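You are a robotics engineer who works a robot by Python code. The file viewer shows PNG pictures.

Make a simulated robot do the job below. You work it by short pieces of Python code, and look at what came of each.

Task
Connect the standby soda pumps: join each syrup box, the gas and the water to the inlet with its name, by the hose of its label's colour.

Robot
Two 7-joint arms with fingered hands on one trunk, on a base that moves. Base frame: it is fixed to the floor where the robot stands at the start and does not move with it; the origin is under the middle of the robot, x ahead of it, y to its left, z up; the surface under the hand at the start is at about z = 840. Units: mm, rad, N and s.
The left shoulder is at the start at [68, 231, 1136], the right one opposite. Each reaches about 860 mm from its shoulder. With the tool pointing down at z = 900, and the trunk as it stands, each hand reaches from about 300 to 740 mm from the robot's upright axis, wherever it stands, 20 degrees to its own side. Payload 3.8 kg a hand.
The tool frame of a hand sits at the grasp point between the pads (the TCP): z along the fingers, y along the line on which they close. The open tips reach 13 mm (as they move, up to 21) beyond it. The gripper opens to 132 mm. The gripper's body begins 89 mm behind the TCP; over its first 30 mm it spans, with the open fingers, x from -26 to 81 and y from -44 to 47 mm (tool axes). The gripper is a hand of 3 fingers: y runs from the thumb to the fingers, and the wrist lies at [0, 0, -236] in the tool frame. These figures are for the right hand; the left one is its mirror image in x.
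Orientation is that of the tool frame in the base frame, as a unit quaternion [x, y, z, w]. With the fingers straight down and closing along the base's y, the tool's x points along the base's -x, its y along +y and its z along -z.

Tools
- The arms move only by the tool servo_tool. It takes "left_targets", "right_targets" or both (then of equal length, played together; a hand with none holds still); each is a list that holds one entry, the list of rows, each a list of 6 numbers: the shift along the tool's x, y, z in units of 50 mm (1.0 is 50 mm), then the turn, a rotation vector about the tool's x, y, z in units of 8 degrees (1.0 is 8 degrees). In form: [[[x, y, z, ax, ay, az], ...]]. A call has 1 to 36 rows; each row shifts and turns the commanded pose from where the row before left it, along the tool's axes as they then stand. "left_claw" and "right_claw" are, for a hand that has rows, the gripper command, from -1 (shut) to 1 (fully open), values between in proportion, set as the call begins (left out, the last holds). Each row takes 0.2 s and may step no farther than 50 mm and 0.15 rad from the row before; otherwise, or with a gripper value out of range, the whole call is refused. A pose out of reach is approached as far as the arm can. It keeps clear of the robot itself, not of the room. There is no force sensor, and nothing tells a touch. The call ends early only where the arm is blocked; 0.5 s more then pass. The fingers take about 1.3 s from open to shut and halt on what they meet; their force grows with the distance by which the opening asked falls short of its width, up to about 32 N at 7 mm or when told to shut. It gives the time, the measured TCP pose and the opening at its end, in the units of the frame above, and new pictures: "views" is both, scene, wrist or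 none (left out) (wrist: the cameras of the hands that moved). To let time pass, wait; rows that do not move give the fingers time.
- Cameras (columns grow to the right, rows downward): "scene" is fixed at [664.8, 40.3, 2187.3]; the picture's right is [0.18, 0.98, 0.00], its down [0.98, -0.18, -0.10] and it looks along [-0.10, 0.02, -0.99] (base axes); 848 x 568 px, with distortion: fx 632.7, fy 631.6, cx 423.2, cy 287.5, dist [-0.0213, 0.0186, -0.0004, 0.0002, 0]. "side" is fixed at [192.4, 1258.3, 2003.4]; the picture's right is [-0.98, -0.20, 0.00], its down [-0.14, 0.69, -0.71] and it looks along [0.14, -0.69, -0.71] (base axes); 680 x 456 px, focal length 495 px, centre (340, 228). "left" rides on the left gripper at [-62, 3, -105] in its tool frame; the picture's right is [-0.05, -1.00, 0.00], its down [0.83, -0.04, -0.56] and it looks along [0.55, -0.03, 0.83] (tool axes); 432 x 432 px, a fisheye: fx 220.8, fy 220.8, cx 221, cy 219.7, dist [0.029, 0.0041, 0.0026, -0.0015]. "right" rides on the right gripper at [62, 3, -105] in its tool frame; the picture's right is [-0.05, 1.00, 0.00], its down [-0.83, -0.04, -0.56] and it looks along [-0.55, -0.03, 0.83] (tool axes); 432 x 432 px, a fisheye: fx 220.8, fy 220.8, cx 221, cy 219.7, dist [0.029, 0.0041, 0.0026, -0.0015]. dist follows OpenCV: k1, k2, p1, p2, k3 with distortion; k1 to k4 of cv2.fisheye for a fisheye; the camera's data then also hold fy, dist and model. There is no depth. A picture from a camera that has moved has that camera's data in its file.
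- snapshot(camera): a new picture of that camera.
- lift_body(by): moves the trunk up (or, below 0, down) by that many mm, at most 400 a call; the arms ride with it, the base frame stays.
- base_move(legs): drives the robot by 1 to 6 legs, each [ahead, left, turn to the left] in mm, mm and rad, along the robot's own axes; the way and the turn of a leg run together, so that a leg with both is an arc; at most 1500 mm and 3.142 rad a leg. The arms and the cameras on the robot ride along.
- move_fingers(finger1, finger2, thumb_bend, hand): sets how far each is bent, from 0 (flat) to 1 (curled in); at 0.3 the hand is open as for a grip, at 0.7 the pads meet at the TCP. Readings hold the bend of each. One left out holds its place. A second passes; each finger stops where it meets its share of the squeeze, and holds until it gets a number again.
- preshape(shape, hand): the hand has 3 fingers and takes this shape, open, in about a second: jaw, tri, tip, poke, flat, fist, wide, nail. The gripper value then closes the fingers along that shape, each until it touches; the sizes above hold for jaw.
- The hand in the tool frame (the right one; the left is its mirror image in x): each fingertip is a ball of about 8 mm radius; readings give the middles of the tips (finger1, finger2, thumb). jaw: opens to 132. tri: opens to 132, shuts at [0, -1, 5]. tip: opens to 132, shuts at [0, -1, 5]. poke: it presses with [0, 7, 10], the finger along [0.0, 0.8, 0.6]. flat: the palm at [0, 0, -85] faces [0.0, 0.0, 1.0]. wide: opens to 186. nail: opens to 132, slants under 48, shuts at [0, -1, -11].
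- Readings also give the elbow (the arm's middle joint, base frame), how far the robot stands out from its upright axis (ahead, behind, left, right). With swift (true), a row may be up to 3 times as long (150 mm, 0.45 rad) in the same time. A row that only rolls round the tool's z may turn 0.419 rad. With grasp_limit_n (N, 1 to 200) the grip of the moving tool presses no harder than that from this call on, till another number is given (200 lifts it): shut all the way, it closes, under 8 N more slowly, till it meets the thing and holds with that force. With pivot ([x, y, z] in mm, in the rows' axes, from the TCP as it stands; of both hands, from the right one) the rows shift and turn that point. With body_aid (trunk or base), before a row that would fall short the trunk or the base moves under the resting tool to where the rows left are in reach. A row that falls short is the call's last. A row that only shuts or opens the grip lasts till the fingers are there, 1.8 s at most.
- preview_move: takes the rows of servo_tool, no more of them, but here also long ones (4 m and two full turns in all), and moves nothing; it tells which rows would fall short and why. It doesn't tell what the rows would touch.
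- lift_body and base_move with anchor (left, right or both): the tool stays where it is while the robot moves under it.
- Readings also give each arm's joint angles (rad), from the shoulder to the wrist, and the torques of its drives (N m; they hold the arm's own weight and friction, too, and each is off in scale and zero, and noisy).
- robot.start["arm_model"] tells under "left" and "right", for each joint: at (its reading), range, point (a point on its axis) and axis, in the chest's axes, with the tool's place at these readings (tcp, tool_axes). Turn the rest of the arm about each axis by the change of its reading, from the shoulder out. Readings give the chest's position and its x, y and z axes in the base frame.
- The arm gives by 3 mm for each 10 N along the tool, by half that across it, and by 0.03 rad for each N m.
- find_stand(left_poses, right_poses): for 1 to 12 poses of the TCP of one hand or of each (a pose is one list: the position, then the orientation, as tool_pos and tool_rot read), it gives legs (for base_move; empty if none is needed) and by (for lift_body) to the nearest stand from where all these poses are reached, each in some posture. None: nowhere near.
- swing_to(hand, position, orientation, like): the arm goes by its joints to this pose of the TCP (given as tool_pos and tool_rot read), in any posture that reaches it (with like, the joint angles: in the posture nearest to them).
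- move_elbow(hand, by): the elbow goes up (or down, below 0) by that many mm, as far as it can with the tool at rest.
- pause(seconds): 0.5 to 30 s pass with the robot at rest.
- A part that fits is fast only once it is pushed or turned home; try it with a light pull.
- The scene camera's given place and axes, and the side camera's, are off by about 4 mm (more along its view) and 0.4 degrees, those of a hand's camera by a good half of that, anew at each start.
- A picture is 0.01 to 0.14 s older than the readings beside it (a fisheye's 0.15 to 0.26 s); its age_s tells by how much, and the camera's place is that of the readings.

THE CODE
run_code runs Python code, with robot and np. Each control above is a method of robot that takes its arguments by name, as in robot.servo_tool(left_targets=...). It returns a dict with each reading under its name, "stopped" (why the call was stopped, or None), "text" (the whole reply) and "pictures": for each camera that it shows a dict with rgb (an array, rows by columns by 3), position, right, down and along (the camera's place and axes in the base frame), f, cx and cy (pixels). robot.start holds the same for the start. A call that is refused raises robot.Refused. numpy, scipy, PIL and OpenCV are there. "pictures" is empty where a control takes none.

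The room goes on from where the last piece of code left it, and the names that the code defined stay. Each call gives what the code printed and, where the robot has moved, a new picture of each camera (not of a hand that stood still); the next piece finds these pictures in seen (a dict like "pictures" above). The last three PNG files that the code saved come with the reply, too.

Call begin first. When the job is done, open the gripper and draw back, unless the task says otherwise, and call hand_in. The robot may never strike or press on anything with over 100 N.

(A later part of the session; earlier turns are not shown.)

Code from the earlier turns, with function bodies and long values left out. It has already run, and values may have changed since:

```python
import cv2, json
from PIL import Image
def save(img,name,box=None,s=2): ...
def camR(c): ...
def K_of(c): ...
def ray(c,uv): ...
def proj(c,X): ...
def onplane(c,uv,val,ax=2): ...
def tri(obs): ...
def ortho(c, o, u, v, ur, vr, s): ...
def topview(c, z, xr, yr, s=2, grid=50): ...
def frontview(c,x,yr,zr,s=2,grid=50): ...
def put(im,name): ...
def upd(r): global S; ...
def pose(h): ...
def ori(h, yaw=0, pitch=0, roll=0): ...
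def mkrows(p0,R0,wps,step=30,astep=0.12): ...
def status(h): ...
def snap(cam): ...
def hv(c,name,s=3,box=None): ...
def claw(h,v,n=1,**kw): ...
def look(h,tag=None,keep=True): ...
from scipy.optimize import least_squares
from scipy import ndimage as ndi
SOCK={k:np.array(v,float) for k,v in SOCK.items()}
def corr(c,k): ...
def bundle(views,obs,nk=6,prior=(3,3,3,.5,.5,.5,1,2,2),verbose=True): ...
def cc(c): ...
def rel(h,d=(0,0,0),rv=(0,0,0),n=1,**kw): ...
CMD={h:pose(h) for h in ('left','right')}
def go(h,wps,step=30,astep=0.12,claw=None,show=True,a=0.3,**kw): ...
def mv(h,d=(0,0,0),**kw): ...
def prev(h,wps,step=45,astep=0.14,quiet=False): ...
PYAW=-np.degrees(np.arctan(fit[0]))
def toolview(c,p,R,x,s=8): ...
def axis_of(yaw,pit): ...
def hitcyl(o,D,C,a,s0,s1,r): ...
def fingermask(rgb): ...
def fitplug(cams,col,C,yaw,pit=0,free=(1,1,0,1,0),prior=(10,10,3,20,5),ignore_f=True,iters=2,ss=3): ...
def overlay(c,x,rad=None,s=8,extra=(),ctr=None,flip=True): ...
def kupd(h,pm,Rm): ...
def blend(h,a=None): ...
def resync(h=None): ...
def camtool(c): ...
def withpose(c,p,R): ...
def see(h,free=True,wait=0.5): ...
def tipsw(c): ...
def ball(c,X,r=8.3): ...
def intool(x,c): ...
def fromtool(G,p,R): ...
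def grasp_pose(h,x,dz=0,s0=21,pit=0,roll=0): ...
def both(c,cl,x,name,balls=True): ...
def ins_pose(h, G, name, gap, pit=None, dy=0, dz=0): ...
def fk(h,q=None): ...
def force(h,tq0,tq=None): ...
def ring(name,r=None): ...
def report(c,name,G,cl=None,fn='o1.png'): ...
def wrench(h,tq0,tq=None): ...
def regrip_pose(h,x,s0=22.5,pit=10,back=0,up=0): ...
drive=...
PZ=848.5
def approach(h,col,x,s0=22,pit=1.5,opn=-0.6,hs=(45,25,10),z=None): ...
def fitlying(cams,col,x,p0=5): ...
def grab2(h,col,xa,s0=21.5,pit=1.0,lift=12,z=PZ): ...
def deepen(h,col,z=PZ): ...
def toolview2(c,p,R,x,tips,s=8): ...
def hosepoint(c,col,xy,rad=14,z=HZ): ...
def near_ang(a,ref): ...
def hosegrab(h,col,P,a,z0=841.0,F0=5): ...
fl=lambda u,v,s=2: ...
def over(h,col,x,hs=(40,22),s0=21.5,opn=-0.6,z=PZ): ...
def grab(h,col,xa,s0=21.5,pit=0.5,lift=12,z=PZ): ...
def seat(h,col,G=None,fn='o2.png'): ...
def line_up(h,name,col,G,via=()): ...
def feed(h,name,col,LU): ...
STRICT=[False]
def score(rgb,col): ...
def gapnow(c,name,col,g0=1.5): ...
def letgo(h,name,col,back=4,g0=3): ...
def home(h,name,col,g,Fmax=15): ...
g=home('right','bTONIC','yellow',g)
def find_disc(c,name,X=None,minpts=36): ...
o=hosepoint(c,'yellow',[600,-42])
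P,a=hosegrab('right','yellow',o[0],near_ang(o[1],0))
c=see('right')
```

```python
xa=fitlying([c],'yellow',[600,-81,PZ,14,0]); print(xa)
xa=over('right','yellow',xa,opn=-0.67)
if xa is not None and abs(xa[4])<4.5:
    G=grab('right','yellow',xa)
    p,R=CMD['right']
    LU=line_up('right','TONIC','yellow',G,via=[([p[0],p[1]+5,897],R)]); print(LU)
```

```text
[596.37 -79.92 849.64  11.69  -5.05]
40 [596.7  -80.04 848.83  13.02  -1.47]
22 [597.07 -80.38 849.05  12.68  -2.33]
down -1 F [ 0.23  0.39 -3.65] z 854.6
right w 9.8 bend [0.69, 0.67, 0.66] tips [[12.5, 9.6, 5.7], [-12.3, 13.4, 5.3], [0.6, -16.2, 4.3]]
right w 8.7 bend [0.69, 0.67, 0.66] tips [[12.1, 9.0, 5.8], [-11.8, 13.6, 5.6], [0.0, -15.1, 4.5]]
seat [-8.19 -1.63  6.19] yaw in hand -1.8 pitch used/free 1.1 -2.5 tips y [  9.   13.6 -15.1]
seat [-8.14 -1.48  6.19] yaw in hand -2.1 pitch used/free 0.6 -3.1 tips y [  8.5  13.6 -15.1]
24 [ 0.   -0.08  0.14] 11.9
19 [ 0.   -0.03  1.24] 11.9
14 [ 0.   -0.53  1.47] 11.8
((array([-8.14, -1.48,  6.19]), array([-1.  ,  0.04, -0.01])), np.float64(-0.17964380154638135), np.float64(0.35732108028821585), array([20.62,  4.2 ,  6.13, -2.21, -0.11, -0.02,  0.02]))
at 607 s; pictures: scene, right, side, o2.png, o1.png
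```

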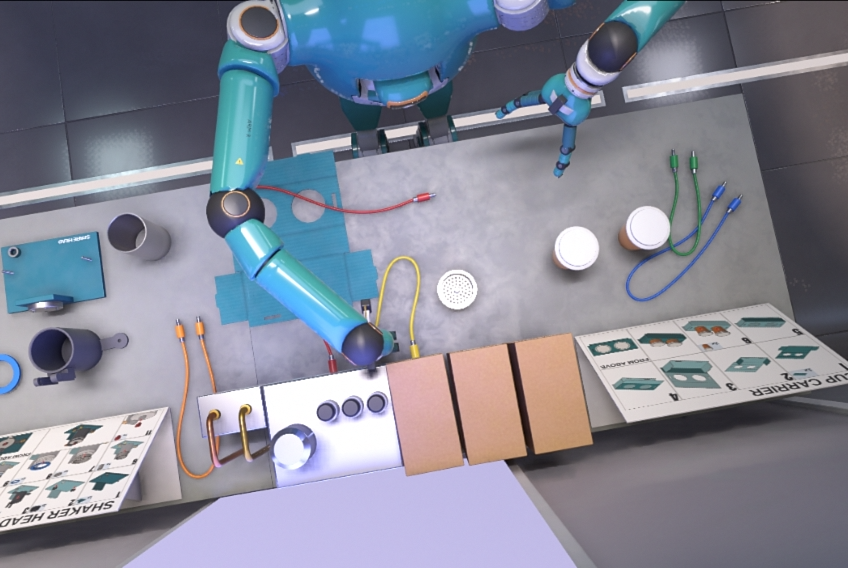

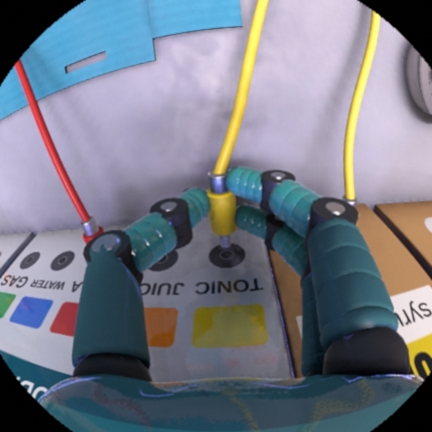

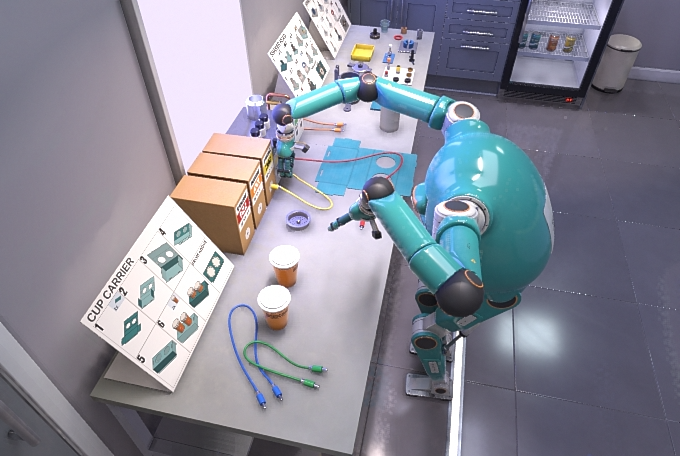

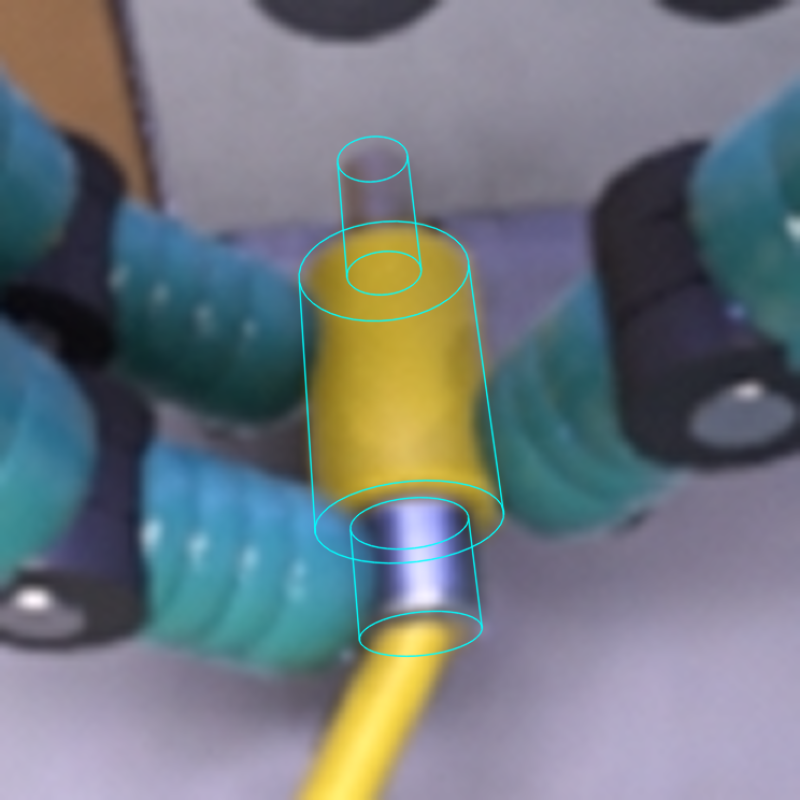

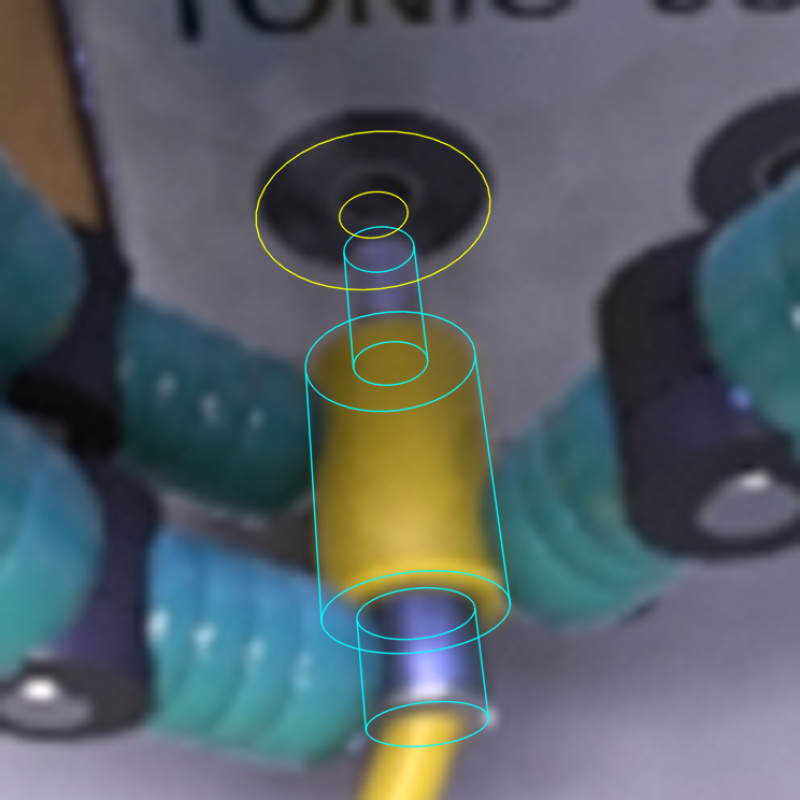

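```python
G,dy,dz,tq0=LU
c=see('right',free=False); print('dev',c['tp'][0]-CMD['right'][0],np.degrees((c['tp'][1]*CMD['right'][1].inv()).as_rotvec()))
for gap in (10,14,10,7,5):
    go('right',[ins_pose('right',G,'TONIC',gap,pit=0,dy=dy,dz=dz)],step=3,a=0,show=False); c=see('right',free=False)
    c2=cc(withpose(snap('right')|{'hand':'right'},*CMD['right'])); o=find_disc(c2,'TONIC',minpts=16)
    print(gap,'F',force('right',tq0),'dev',c['tp'][0]-CMD['right'][0],None if o is None else o[1]-SOCK['TONIC'])
```

```text
dev [-0.64 -0.08 -0.09] [0.   0.05 0.03]
10 F [ 0.13  0.47 -0.48] dev [-1.27  1.51  0.89] [ 0.   -0.41  1.76]
14 F [-0.11  0.21  0.02] dev [ 1.23  0.17 -0.3 ] [ 0.   -0.06  1.24]
10 F [ 0.08 -0.03  0.68] dev [-0.51 -0.74 -0.12] [ 0.   -0.06  2.15]
7 F [0.2  0.26 0.57] dev [-0.67  0.91  0.02] [ 0.   -0.49  2.16]
5 F [-0.01  0.16 -0.48] dev [-0.19  0.51 -0.84] [ 0.   -0.26  2.3 ]
at 613 s; pictures: scene, side
```

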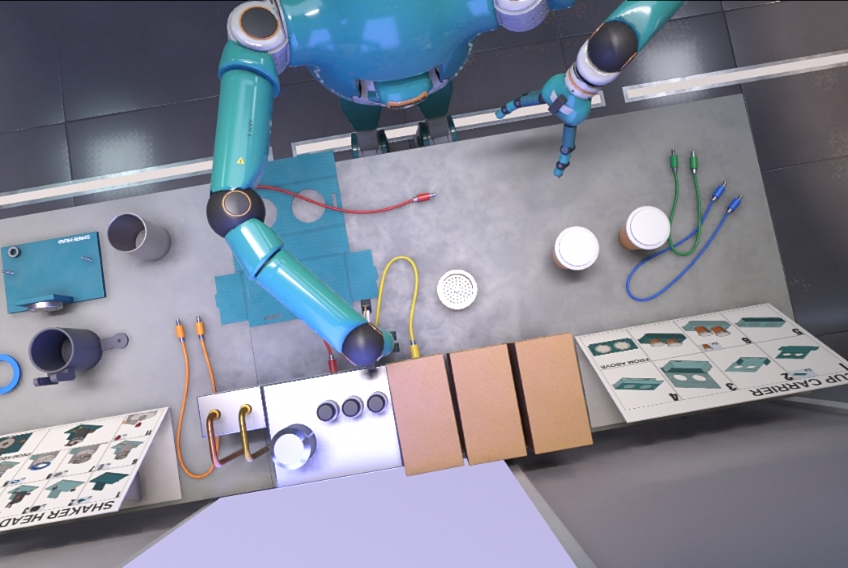

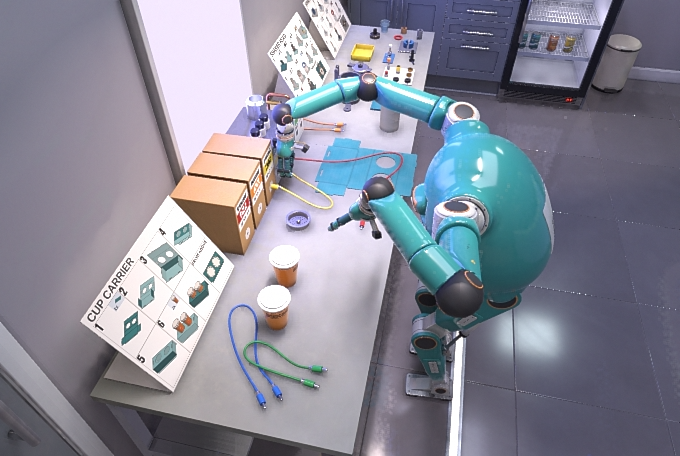

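```python
LU=(G,dy,1.0,tq0)
r=feed('right','TONIC','yellow',LU); print(r)
if r:
    g=letgo('right','TONIC','yellow'); Image.open('o1.png').save('o0.png')
    if g[0]<8: g=home('right','TONIC','yellow',g,Fmax=16)
```

```text
2 F [ 0.2   0.29 -0.52] dev [0.46 0.66 0.13]
0 F [0.05 0.1  1.43] dev [ 0.35 -0.05  0.23]
-2 F [0.53 0.03 0.79] dev [0.25 1.23 0.41]
-4 F [0.62 0.83 0.77] dev [ 1.06  1.54 -0.63]
-6 F [2.58 0.39 1.08] dev [-1.23  0.02 -0.88]
-8 F [ 4.3  -0.38  1.53] dev [-2.01  0.48 -0.03]
-10 F [3.13 0.01 0.89] dev [-1.51  0.51 -0.2 ]
-12 F [ 5.7  -0.54  1.24] dev [-2.18  0.66 -0.14]
-14 F [ 7.54 -0.76  1.53] dev [-3.01  1.15 -0.79]
-16 F [9.96 0.17 0.96] dev [-4.85  1.77 -0.55]
(-16, 5, array([9.96, 0.17, 0.96]))
right w 22.5 bend [0.63, 0.62, 0.63] tips [[12.2, 19.7, 5.8], [-12.2, 19.9, 6.2], [1.0, -21.4, 4.0]]
gap (6.1, True) [658.97 -64.44 893.76  -2.41   0.  ] [ 0.   -1.16  2.76]
right w 6.2 bend [0.67, 0.67, 0.68] tips [[12.5, 11.7, 5.6], [-11.8, 13.2, 5.6], [0.0, -13.7, 3.8]]
right w 5.6 bend [0.68, 0.67, 0.68] tips [[12.5, 11.7, 5.6], [-11.8, 13.2, 5.6], [-0.6, -12.7, 3.3]]
closed [ 0.52  0.17 -1.04] (6.4, True)
2 [ 5.1  -1.32 -1.41] [0.34 0.77 0.68] (6.8, True) -8.6
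4 [ 8.73 -1.57 -0.85] [0.08 0.4  0.8 ] (6.7, True) -8.9
6 [11.64 -1.93 -0.58] [1.24 0.21 0.49] (5.2, True) -9.2
8 [ 9.56 -1.7  -0.85] [4.13 0.06 1.6 ] (0.0, False) -11.2
10 [11.9  -1.74 -0.1 ] [6.09 0.34 1.28] (-1.4, False) -10.7
12 [15.63 -1.63 -0.06] [ 6.63 -0.67  0.94] (-1.9, False) -10.7
14 [17.87 -2.28 -0.46] [ 6.05 -0.61  1.42] (-1.8, False) -11.1
pull 2.0 [-4.74  0.85 -2.5 ] [4.24 0.39 1.31] (-0.8, False)
again [16.97 -2.08 -1.64] (-0.9, False)
right w 26.7 bend [0.62, 0.62, 0.62] tips [[11.7, 21.0, 4.7], [-11.8, 21.2, 4.6], [0.0, -21.7, 4.0]]
gap (-0.7, False) [665.73 -64.5  891.    -1.74   0.  ] [0. 0. 0.]
at 652 s; pictures: scene, right, side, o0.png, o1.png
```

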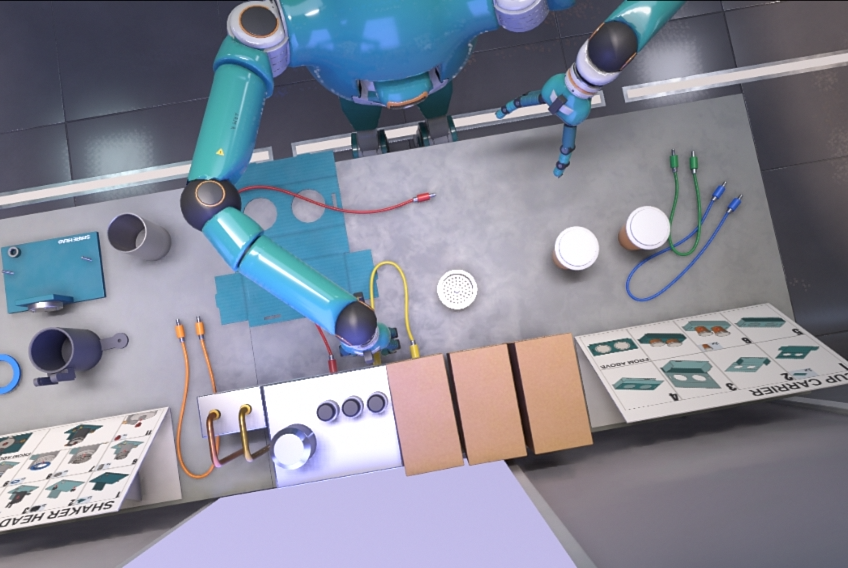

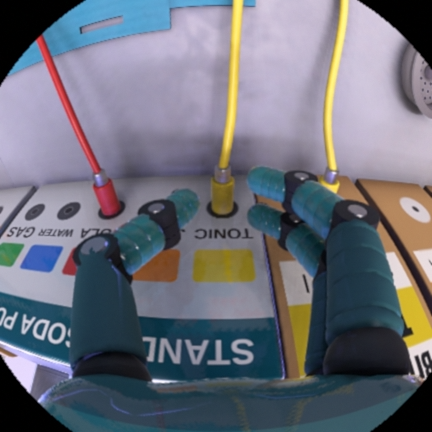

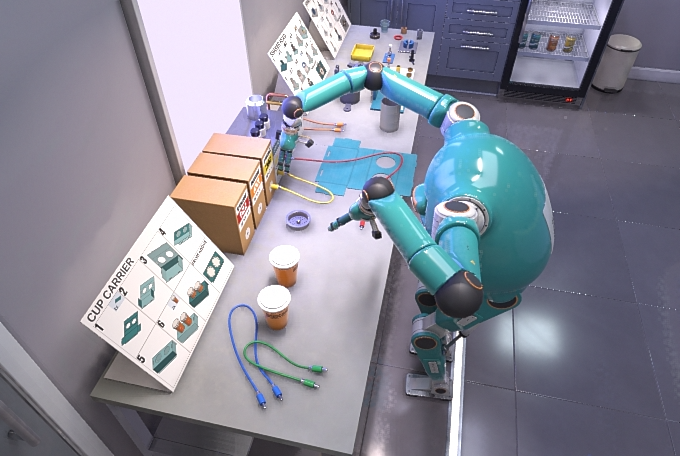

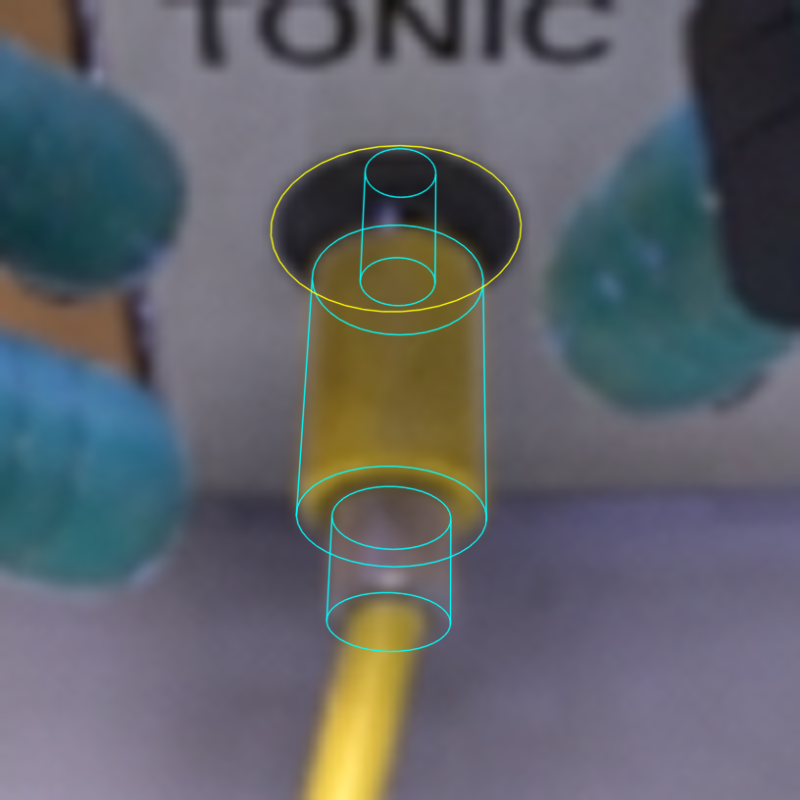

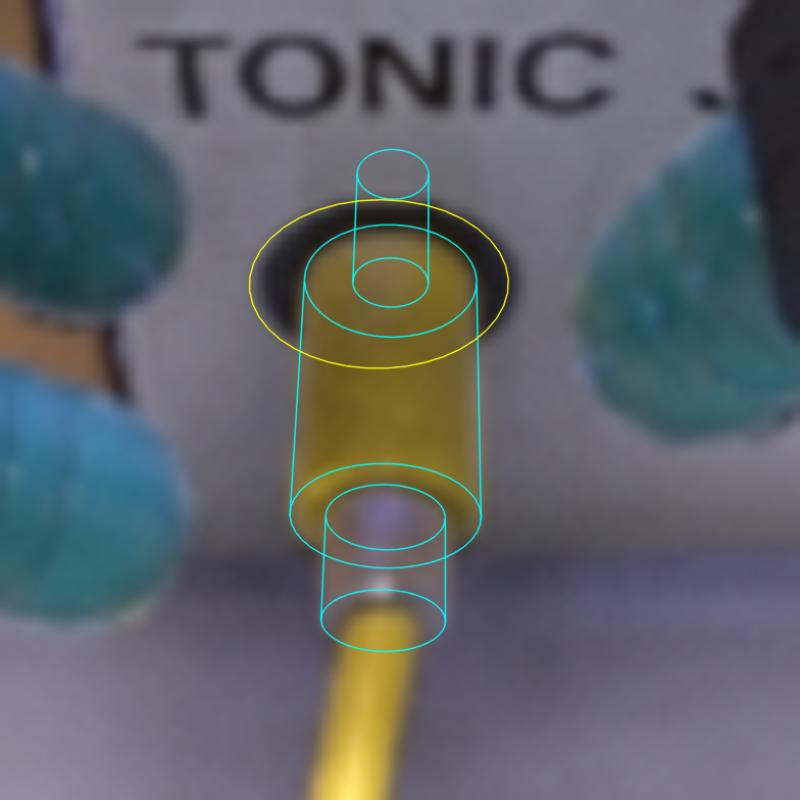

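```python
go('right',[([590,-70,980],ori('right',0,5)),([400,-140,1000],ori('right',80,0))])
go('left',[([300,330,1140],ori('left',-60,10))])
drive([[0,235,0]])
wp=[([345,85,930],ori('right',82,0))]
if prev('right',wp):
    go('right',wp,claw=-0.6); c=see('right')
    put(topview(c,848,(260,420),(0,180),s=5,grid=20),'top.png')
    xa=fitlying([c],'red',[342,98,PZ,95,0]); print(xa)
```

```text
right pos [ 400.1 -138.9 1001.1] yaw/roll/pitch [79.93 -0.03 -0.32] w 26.6 q [ 2.19  1.5  -1.46  2.17  1.96 -1.55 -1.83] elbow [249.8, -395.2, 1233.5] t 656.1
left pos [ 302.5  328.8 1140.6] yaw/roll/pitch [-60.07   0.04   9.91] w 131.9 q [ 2.09  1.72 -0.77  2.23 -0.79  1.81  1.76] elbow [176.7, 606.8, 1232.8] t 657.4
base [-2.8, 322.7, 0.001] chest [34.0, 324.1, 1108.9]
2 rows: every row is in reach
right pos [345.4  86.8 929.9] yaw/roll/pitch [81.81 -0.11 -0.4 ] w 28.2 q [ 2.05  1.59 -1.49  2.44  1.8  -1.4  -1.74] elbow [229.0, -183.7, 1212.0] t 661.8
[345.24  95.95 850.05  93.19   6.93]
at 662 s; pictures: scene, right, left, side, top.png
```

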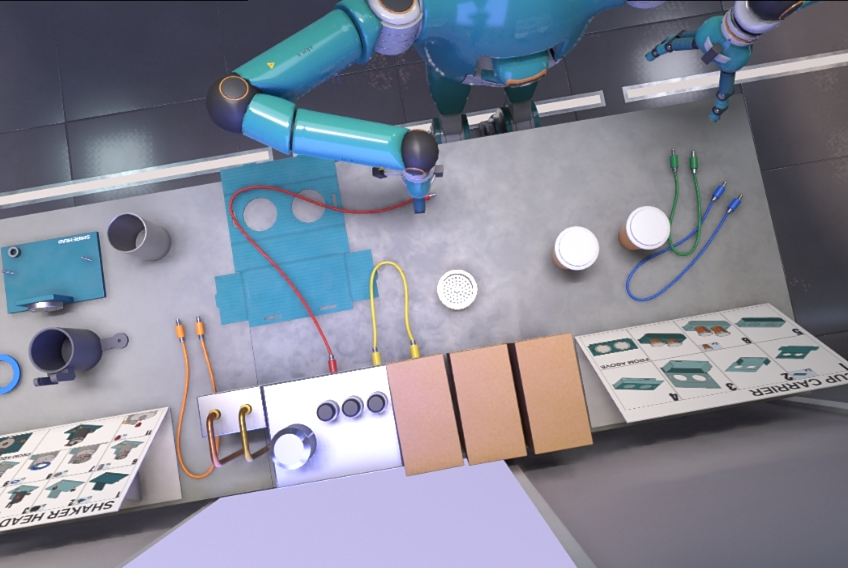

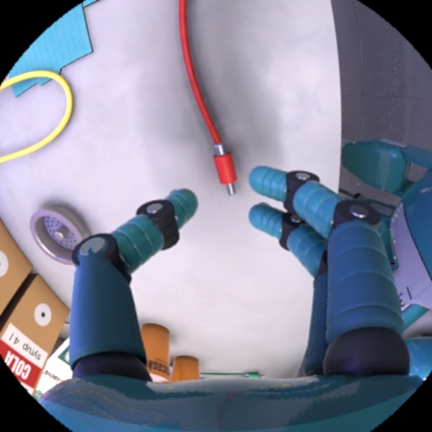

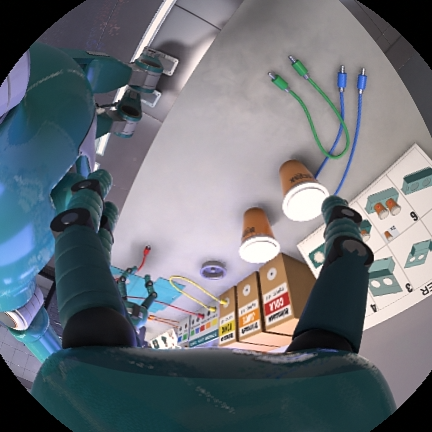

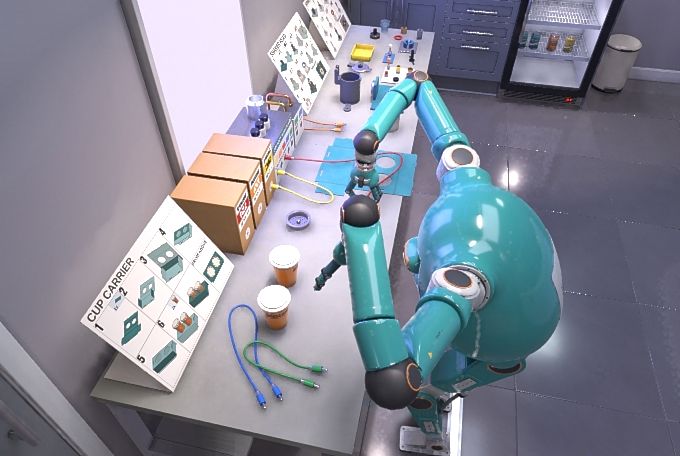

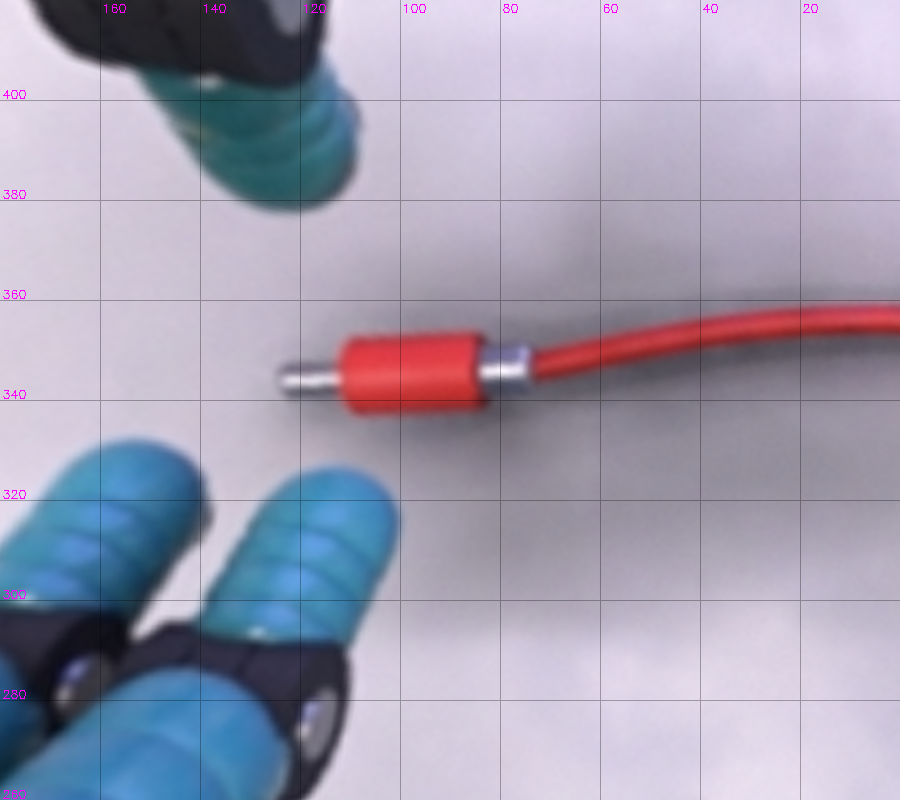

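```python
xa=over('right','red',xa,hs=(40,22,12))
if xa is not None and abs(xa[4])<4.5: G=grab('right','red',xa)
```

```text
40 [344.73  96.79 849.66  92.45   5.25]
22 [344.37  96.23 849.29  92.74   3.55]
12 [344.53  96.61 848.82  92.92   1.42]
down -1 F [ 0.82  0.7  -4.33] z 854.3
right w 16.2 bend [0.67, 0.66, 0.65] tips [[12.4, 12.5, 3.7], [-12.3, 15.1, 4.1], [0.0, -14.1, 3.7]]
right w 12.9 bend [0.68, 0.67, 0.66] tips [[12.4, 13.4, 5.4], [-11.6, 14.3, 5.5], [0.4, -13.0, 3.4]]
seat [-8.24 -0.26  6.2 ] yaw in hand 4.4 pitch used/free 1.1 0.1 tips y [ 13.4  14.3 -13. ]
at 674 s; pictures: scene, right, side, o1.png, o2.png
```

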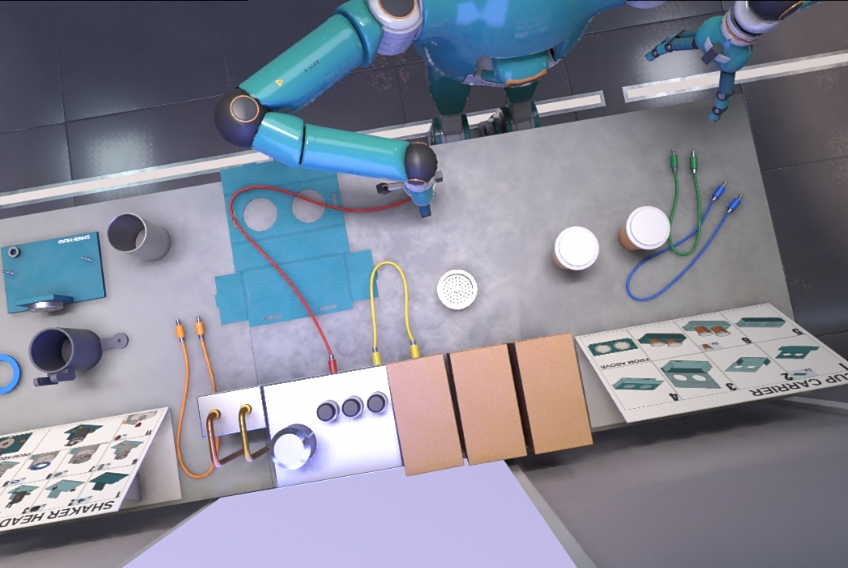

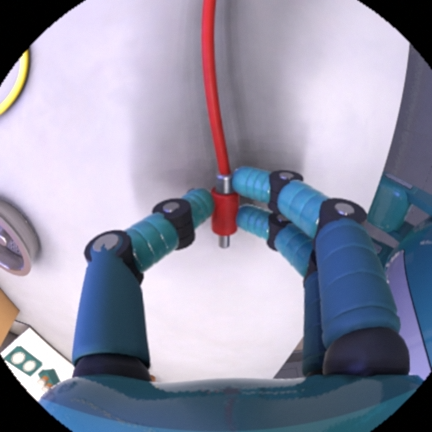

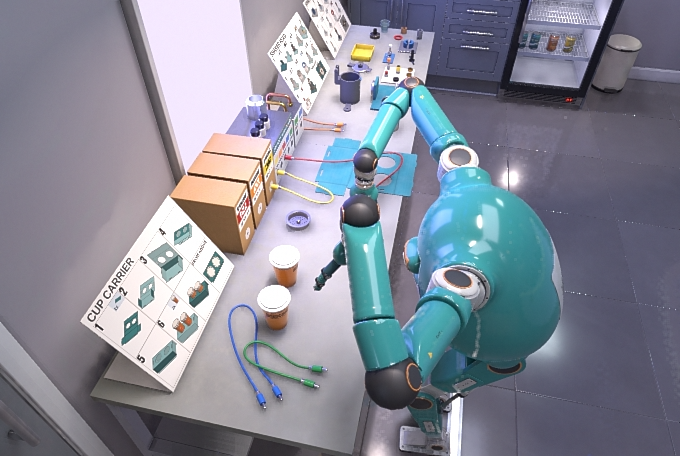

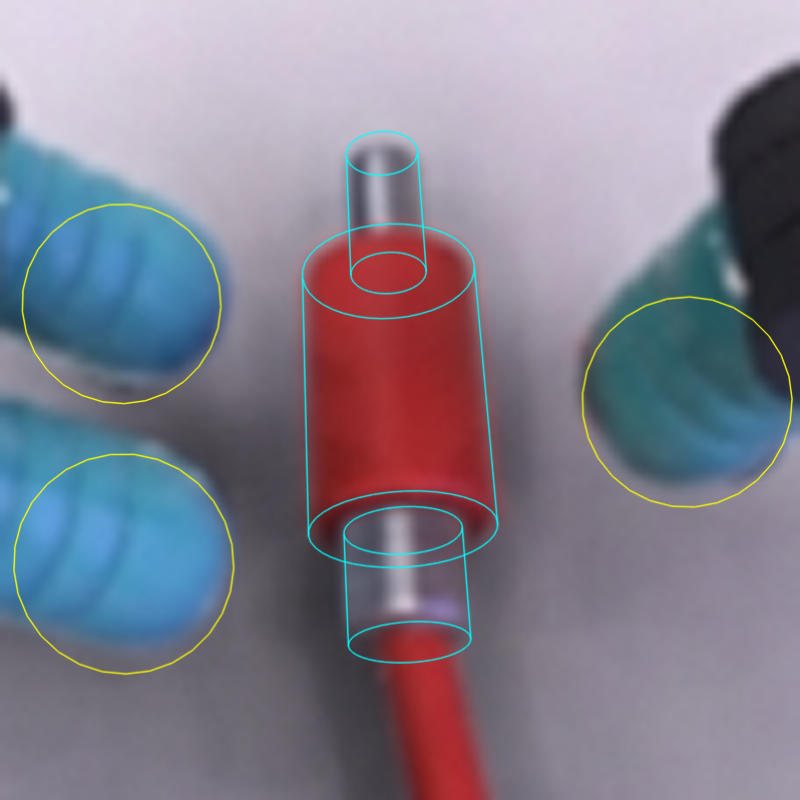

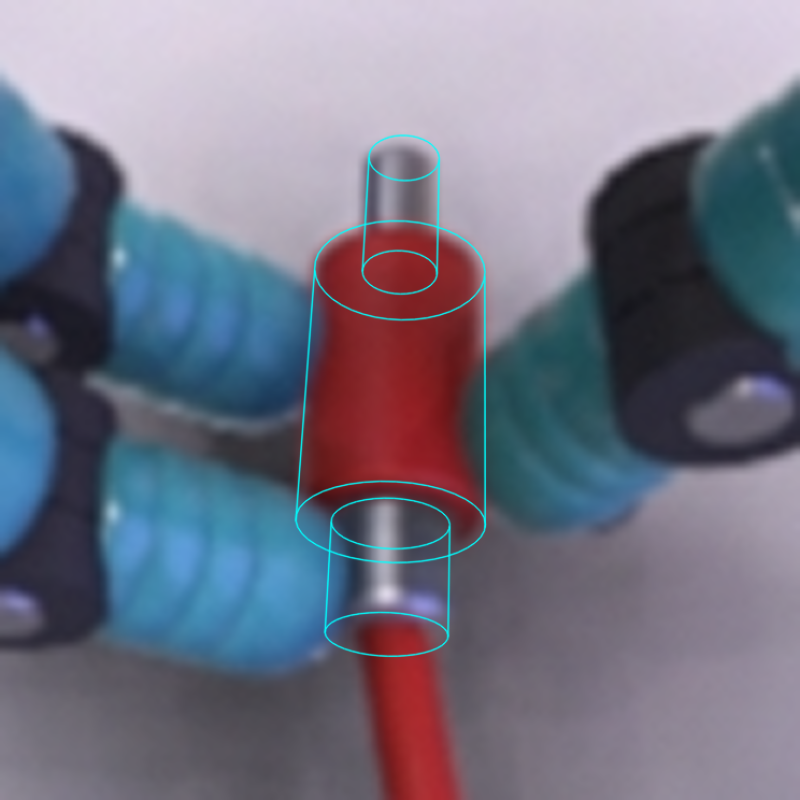

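```python
p,R=CMD['right']
wp=[([p[0],p[1]+15,893],R),([350,230,895],ori('right',88,0)),([375,320,895],ori('right',75,0)),([440,262,897],ori('right',45,0))]
if prev('right',wp):
    go('right',wp,step=8,astep=0.07); G=seat('right','red',G)
    s=snap('scene'); put(topview(s,846,(150,700),(-400,450),s=2),'top.png')
```

```text
11 rows: every row is in reach
right pos [439.8 262.8 899.3] yaw/roll/pitch [45.03 -0.04  0.11] w 12.4 q [ 2.1   0.91 -1.56  1.94  1.75 -1.34 -0.92] elbow [373.4, -19.9, 1195.6] t 683.2
seat [-8.01 -0.23  6.19] yaw in hand 4.2 pitch used/free 0.6 3.1 tips y [ 13.4  14.3 -13. ]
at 684 s; pictures: scene, right, side, o2.png, top.png
```

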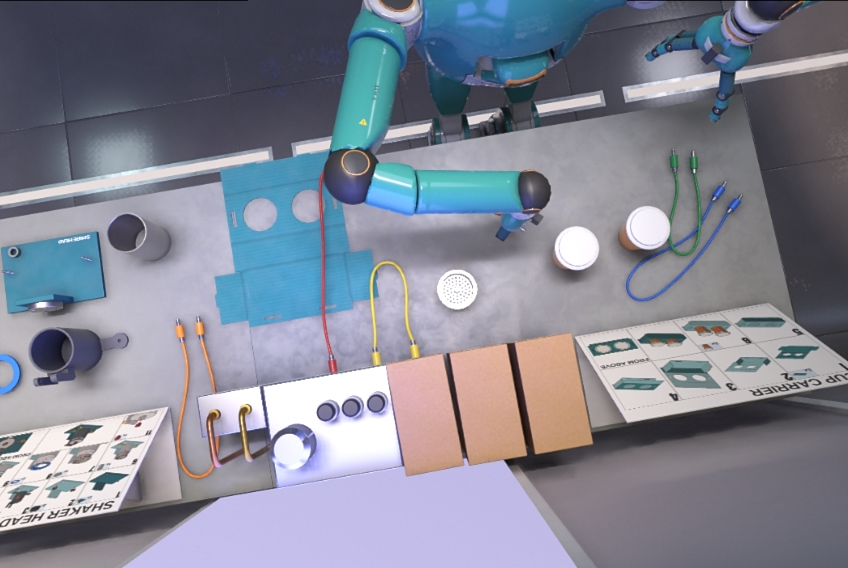

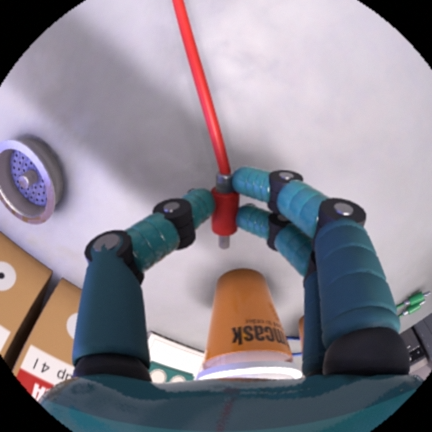

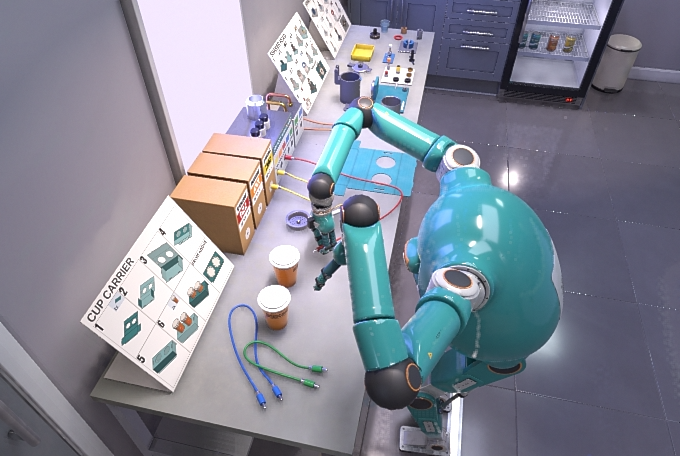

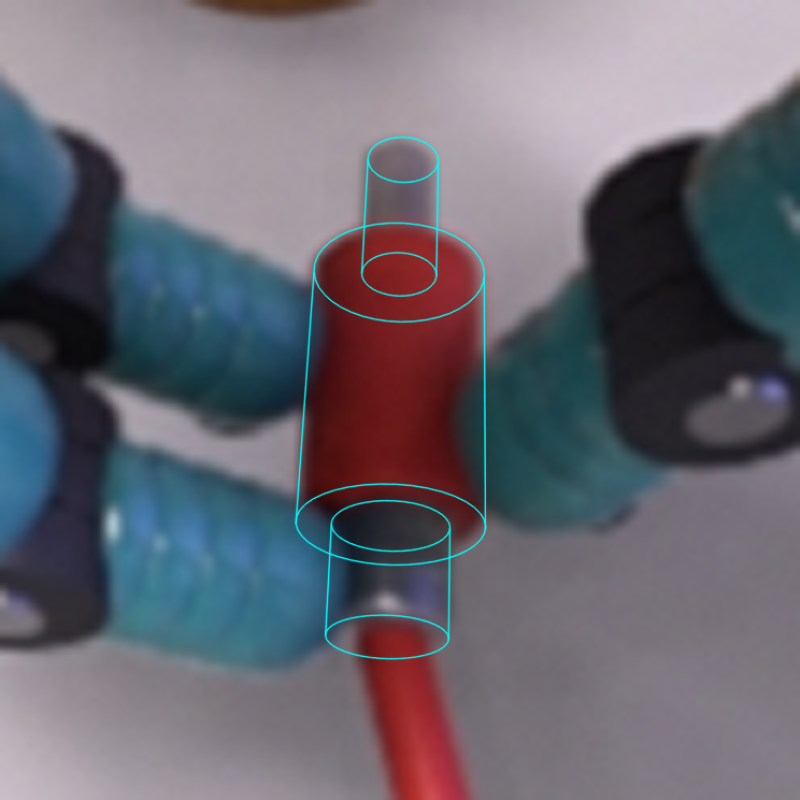

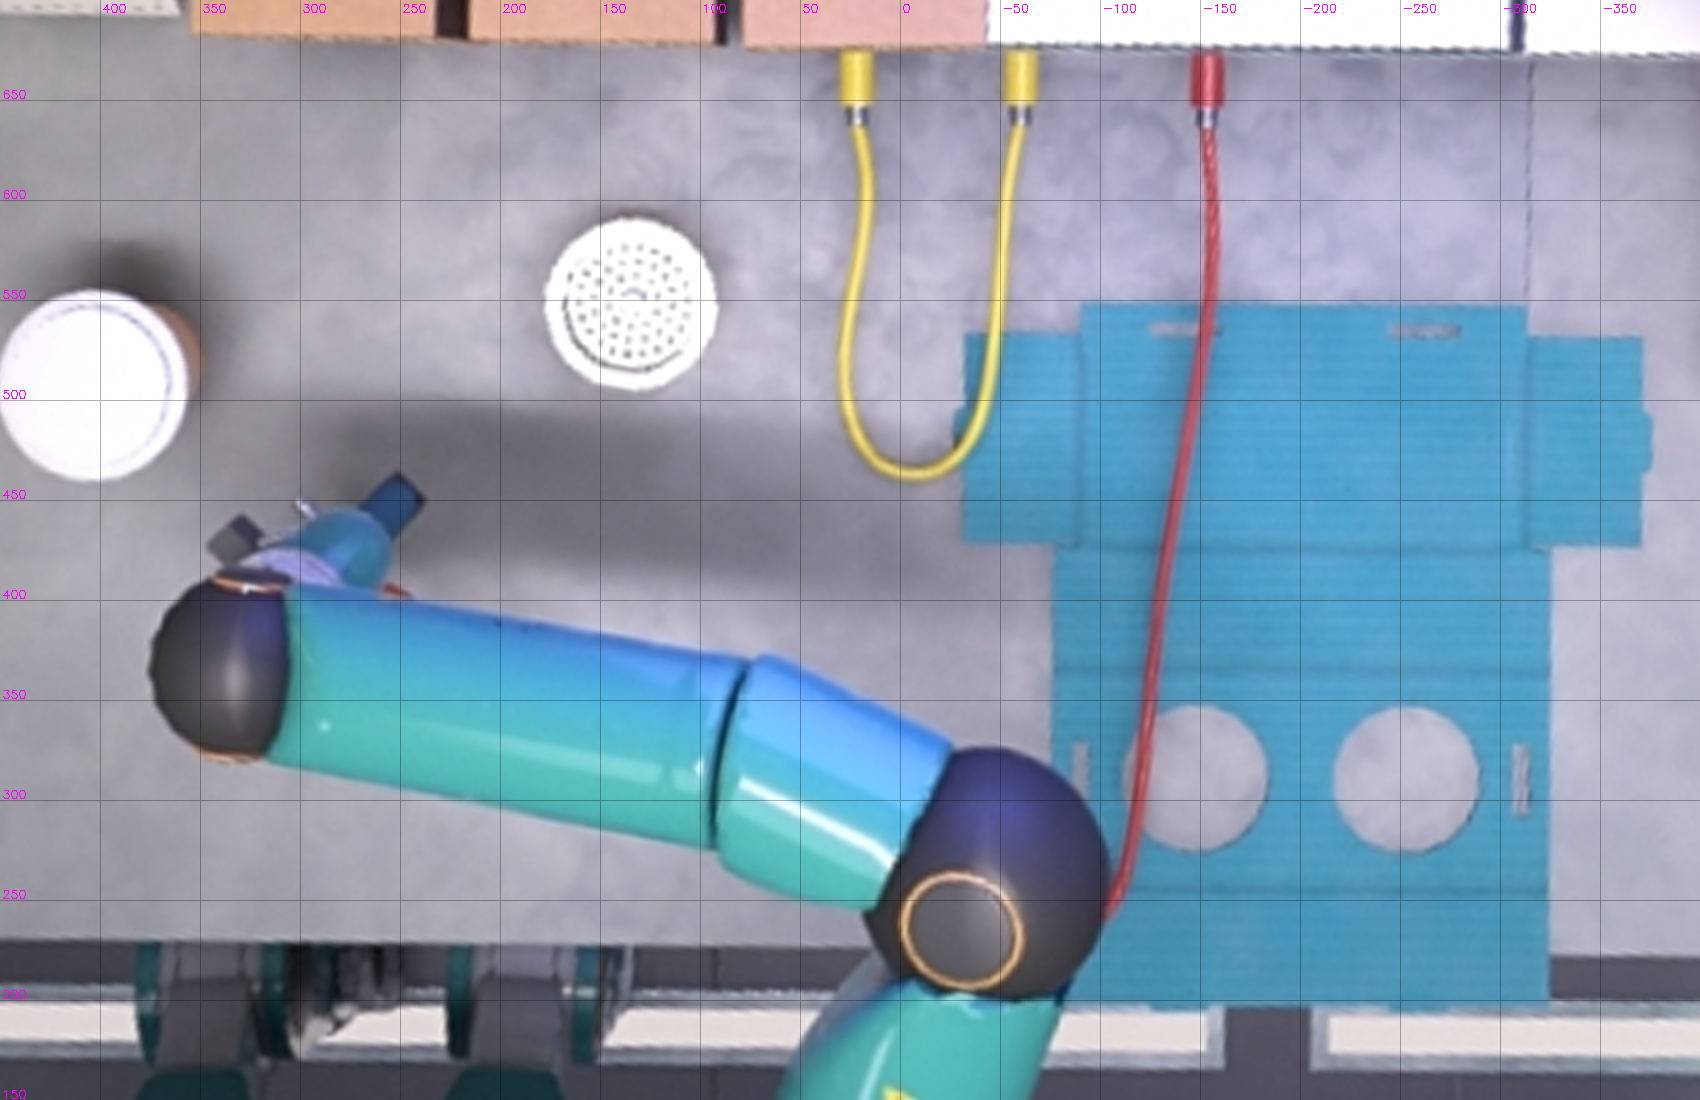

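```python
LU=line_up('right','bCOLA','red',G,via=[([490,245,898],ori('right',20,0)),([560,246,898],ori('right',8,0))]); print(LU)
```

```text
seat [-8.1  -0.52  6.19] yaw in hand 3.0 pitch used/free 0.3 1.5 tips y [ 12.1  12.7 -12.9]
24 [0.   1.51 1.63] 19.4
19 [0.   1.39 1.69] 19.3
14 [0.   1.21 2.3 ] 19.2
((array([-8.1 , -0.52,  6.19]), array([-1.  , -0.05, -0.01])), np.float64(1.3993379975311826), np.float64(0.9947904089501094), array([21.61,  3.98,  5.79, -1.83, -0.06,  0.02,  0.06]))
at 695 s; pictures: scene, right, side, o2.png, o1.png
```

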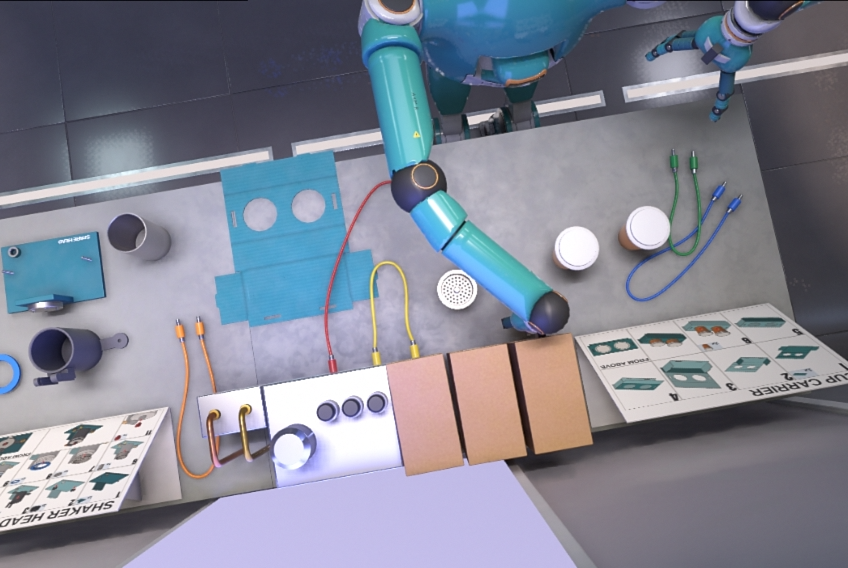

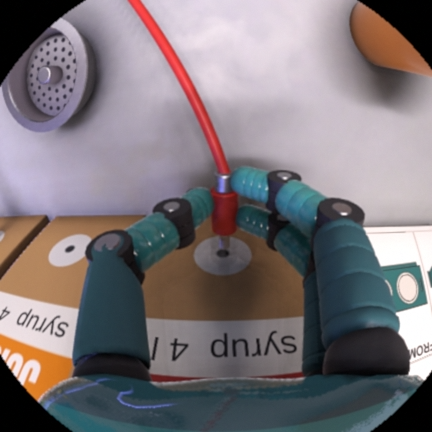

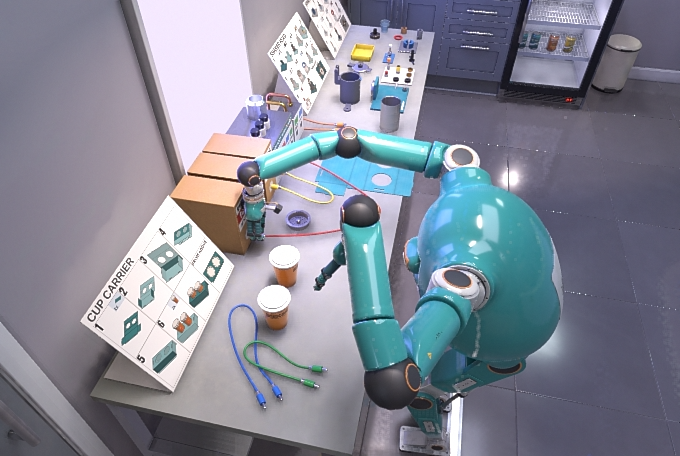

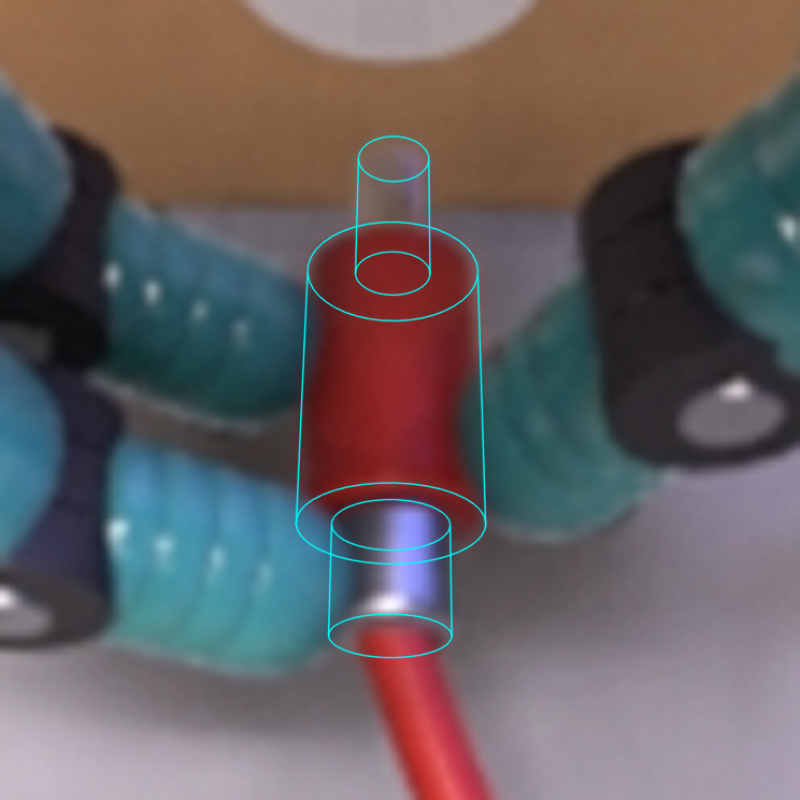

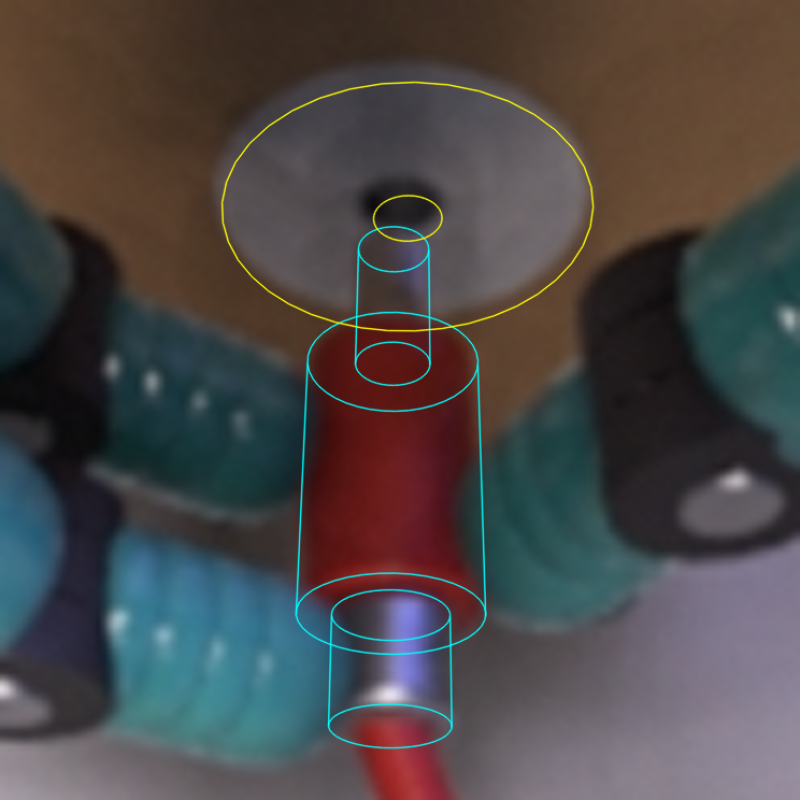

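```python
LU=(LU[0],0.9,LU[2],LU[3])
r=feed('right','bCOLA','red',LU); print(r)
if r:
    g=letgo('right','bCOLA','red',g0=4); Image.open('o1.png').save('o0.png')
    if g[0]<8: g=home('right','bCOLA','red',g,Fmax=16)
```

```text
2 F [ 0.27 -0.3   0.37] dev [ 0.51  1.45 -0.61]
0 F [ 0.01 -0.02 -0.05] dev [ 0.72  0.21 -0.09]
-2 F [-0.16 -0.16 -0.07] dev [ 1.26 -0.52 -0.21]
-4 F [ 1.14 -0.55  0.75] dev [ 0.07  0.62 -0.54]
-6 F [ 1.82 -0.17  0.91] dev [-0.61 -0.34 -0.13]
-8 F [ 3.8  -0.74  1.49] dev [-1.01  0.92 -0.35]
-10 F [ 2.54 -0.85  1.72] dev [-0.85  0.22 -0.44]
-12 F [ 5.72 -0.8   0.94] dev [-1.27  0.63  0.23]
-14 F [ 6.54 -1.49  0.5 ] dev [-3.49  0.01  0.43]
-16 F [ 8.67 -1.04  0.93] dev [-3.57  0.02  0.52]
(-16, 5, array([ 8.67, -1.04,  0.93]))
right w 24.4 bend [0.63, 0.63, 0.63] tips [[11.6, 19.4, 5.6], [-11.2, 19.1, 4.9], [-0.7, -21.4, 4.2]]
gap (6.2, True) [664.04 248.76 893.96  -0.78   0.  ] [0.   1.21 2.96]
right w 9.3 bend [0.67, 0.66, 0.67] tips [[11.7, 13.2, 5.0], [-11.5, 13.8, 5.5], [-0.6, -14.0, 4.0]]
right w 8.4 bend [0.68, 0.67, 0.67] tips [[12.1, 11.8, 4.6], [-12.3, 13.0, 5.1], [0.2, -12.8, 3.2]]
closed [ 0.35  0.49 -0.04] (6.7, True)
2 [ 3.78 -0.62  0.2 ] [ 0.14  0.34 -0.52] (6.7, True) -9.3
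4 [ 6.68 -0.14 -0.03] [-0.36  0.9  -0.65] (6.9, True) -9.5
6 [ 9.09 -0.54  1.02] [ 0.75 -0.16 -0.54] (5.9, True) -9.4
8 [11.3  -0.29  0.94] [2.54 0.85 0.06] (4.6, True) -9.0
10 [ 9.53 -0.44  0.08] [ 5.21  0.01 -0.63] (1.1, True) -9.6
12 [11.83 -0.47  1.55] [6.07 0.37 0.35] (-0.0, True) -9.9
14 [15.94 -0.25  0.16] [6.43 0.35 0.22] (0.2, True) -9.4
16 [20.14 -0.1   2.23] [ 6.83 -0.11  0.57] (0.1, True) -9.1
pull 2.5 [-4.69  1.3  -0.53] [5.12 0.29 0.17] (0.1, True)
again [19.96 -0.07  0.2 ] (0.1, True)
right w 26.2 bend [0.62, 0.63, 0.62] tips [[11.6, 21.0, 4.3], [-11.6, 19.4, 4.8], [-0.6, -21.6, 4.6]]
gap (-0.1, True) [670.36 249.01 893.45  -0.9    0.  ] [0.   0.91 2.45]
at 736 s; pictures: scene, right, side, o0.png, o1.png
```

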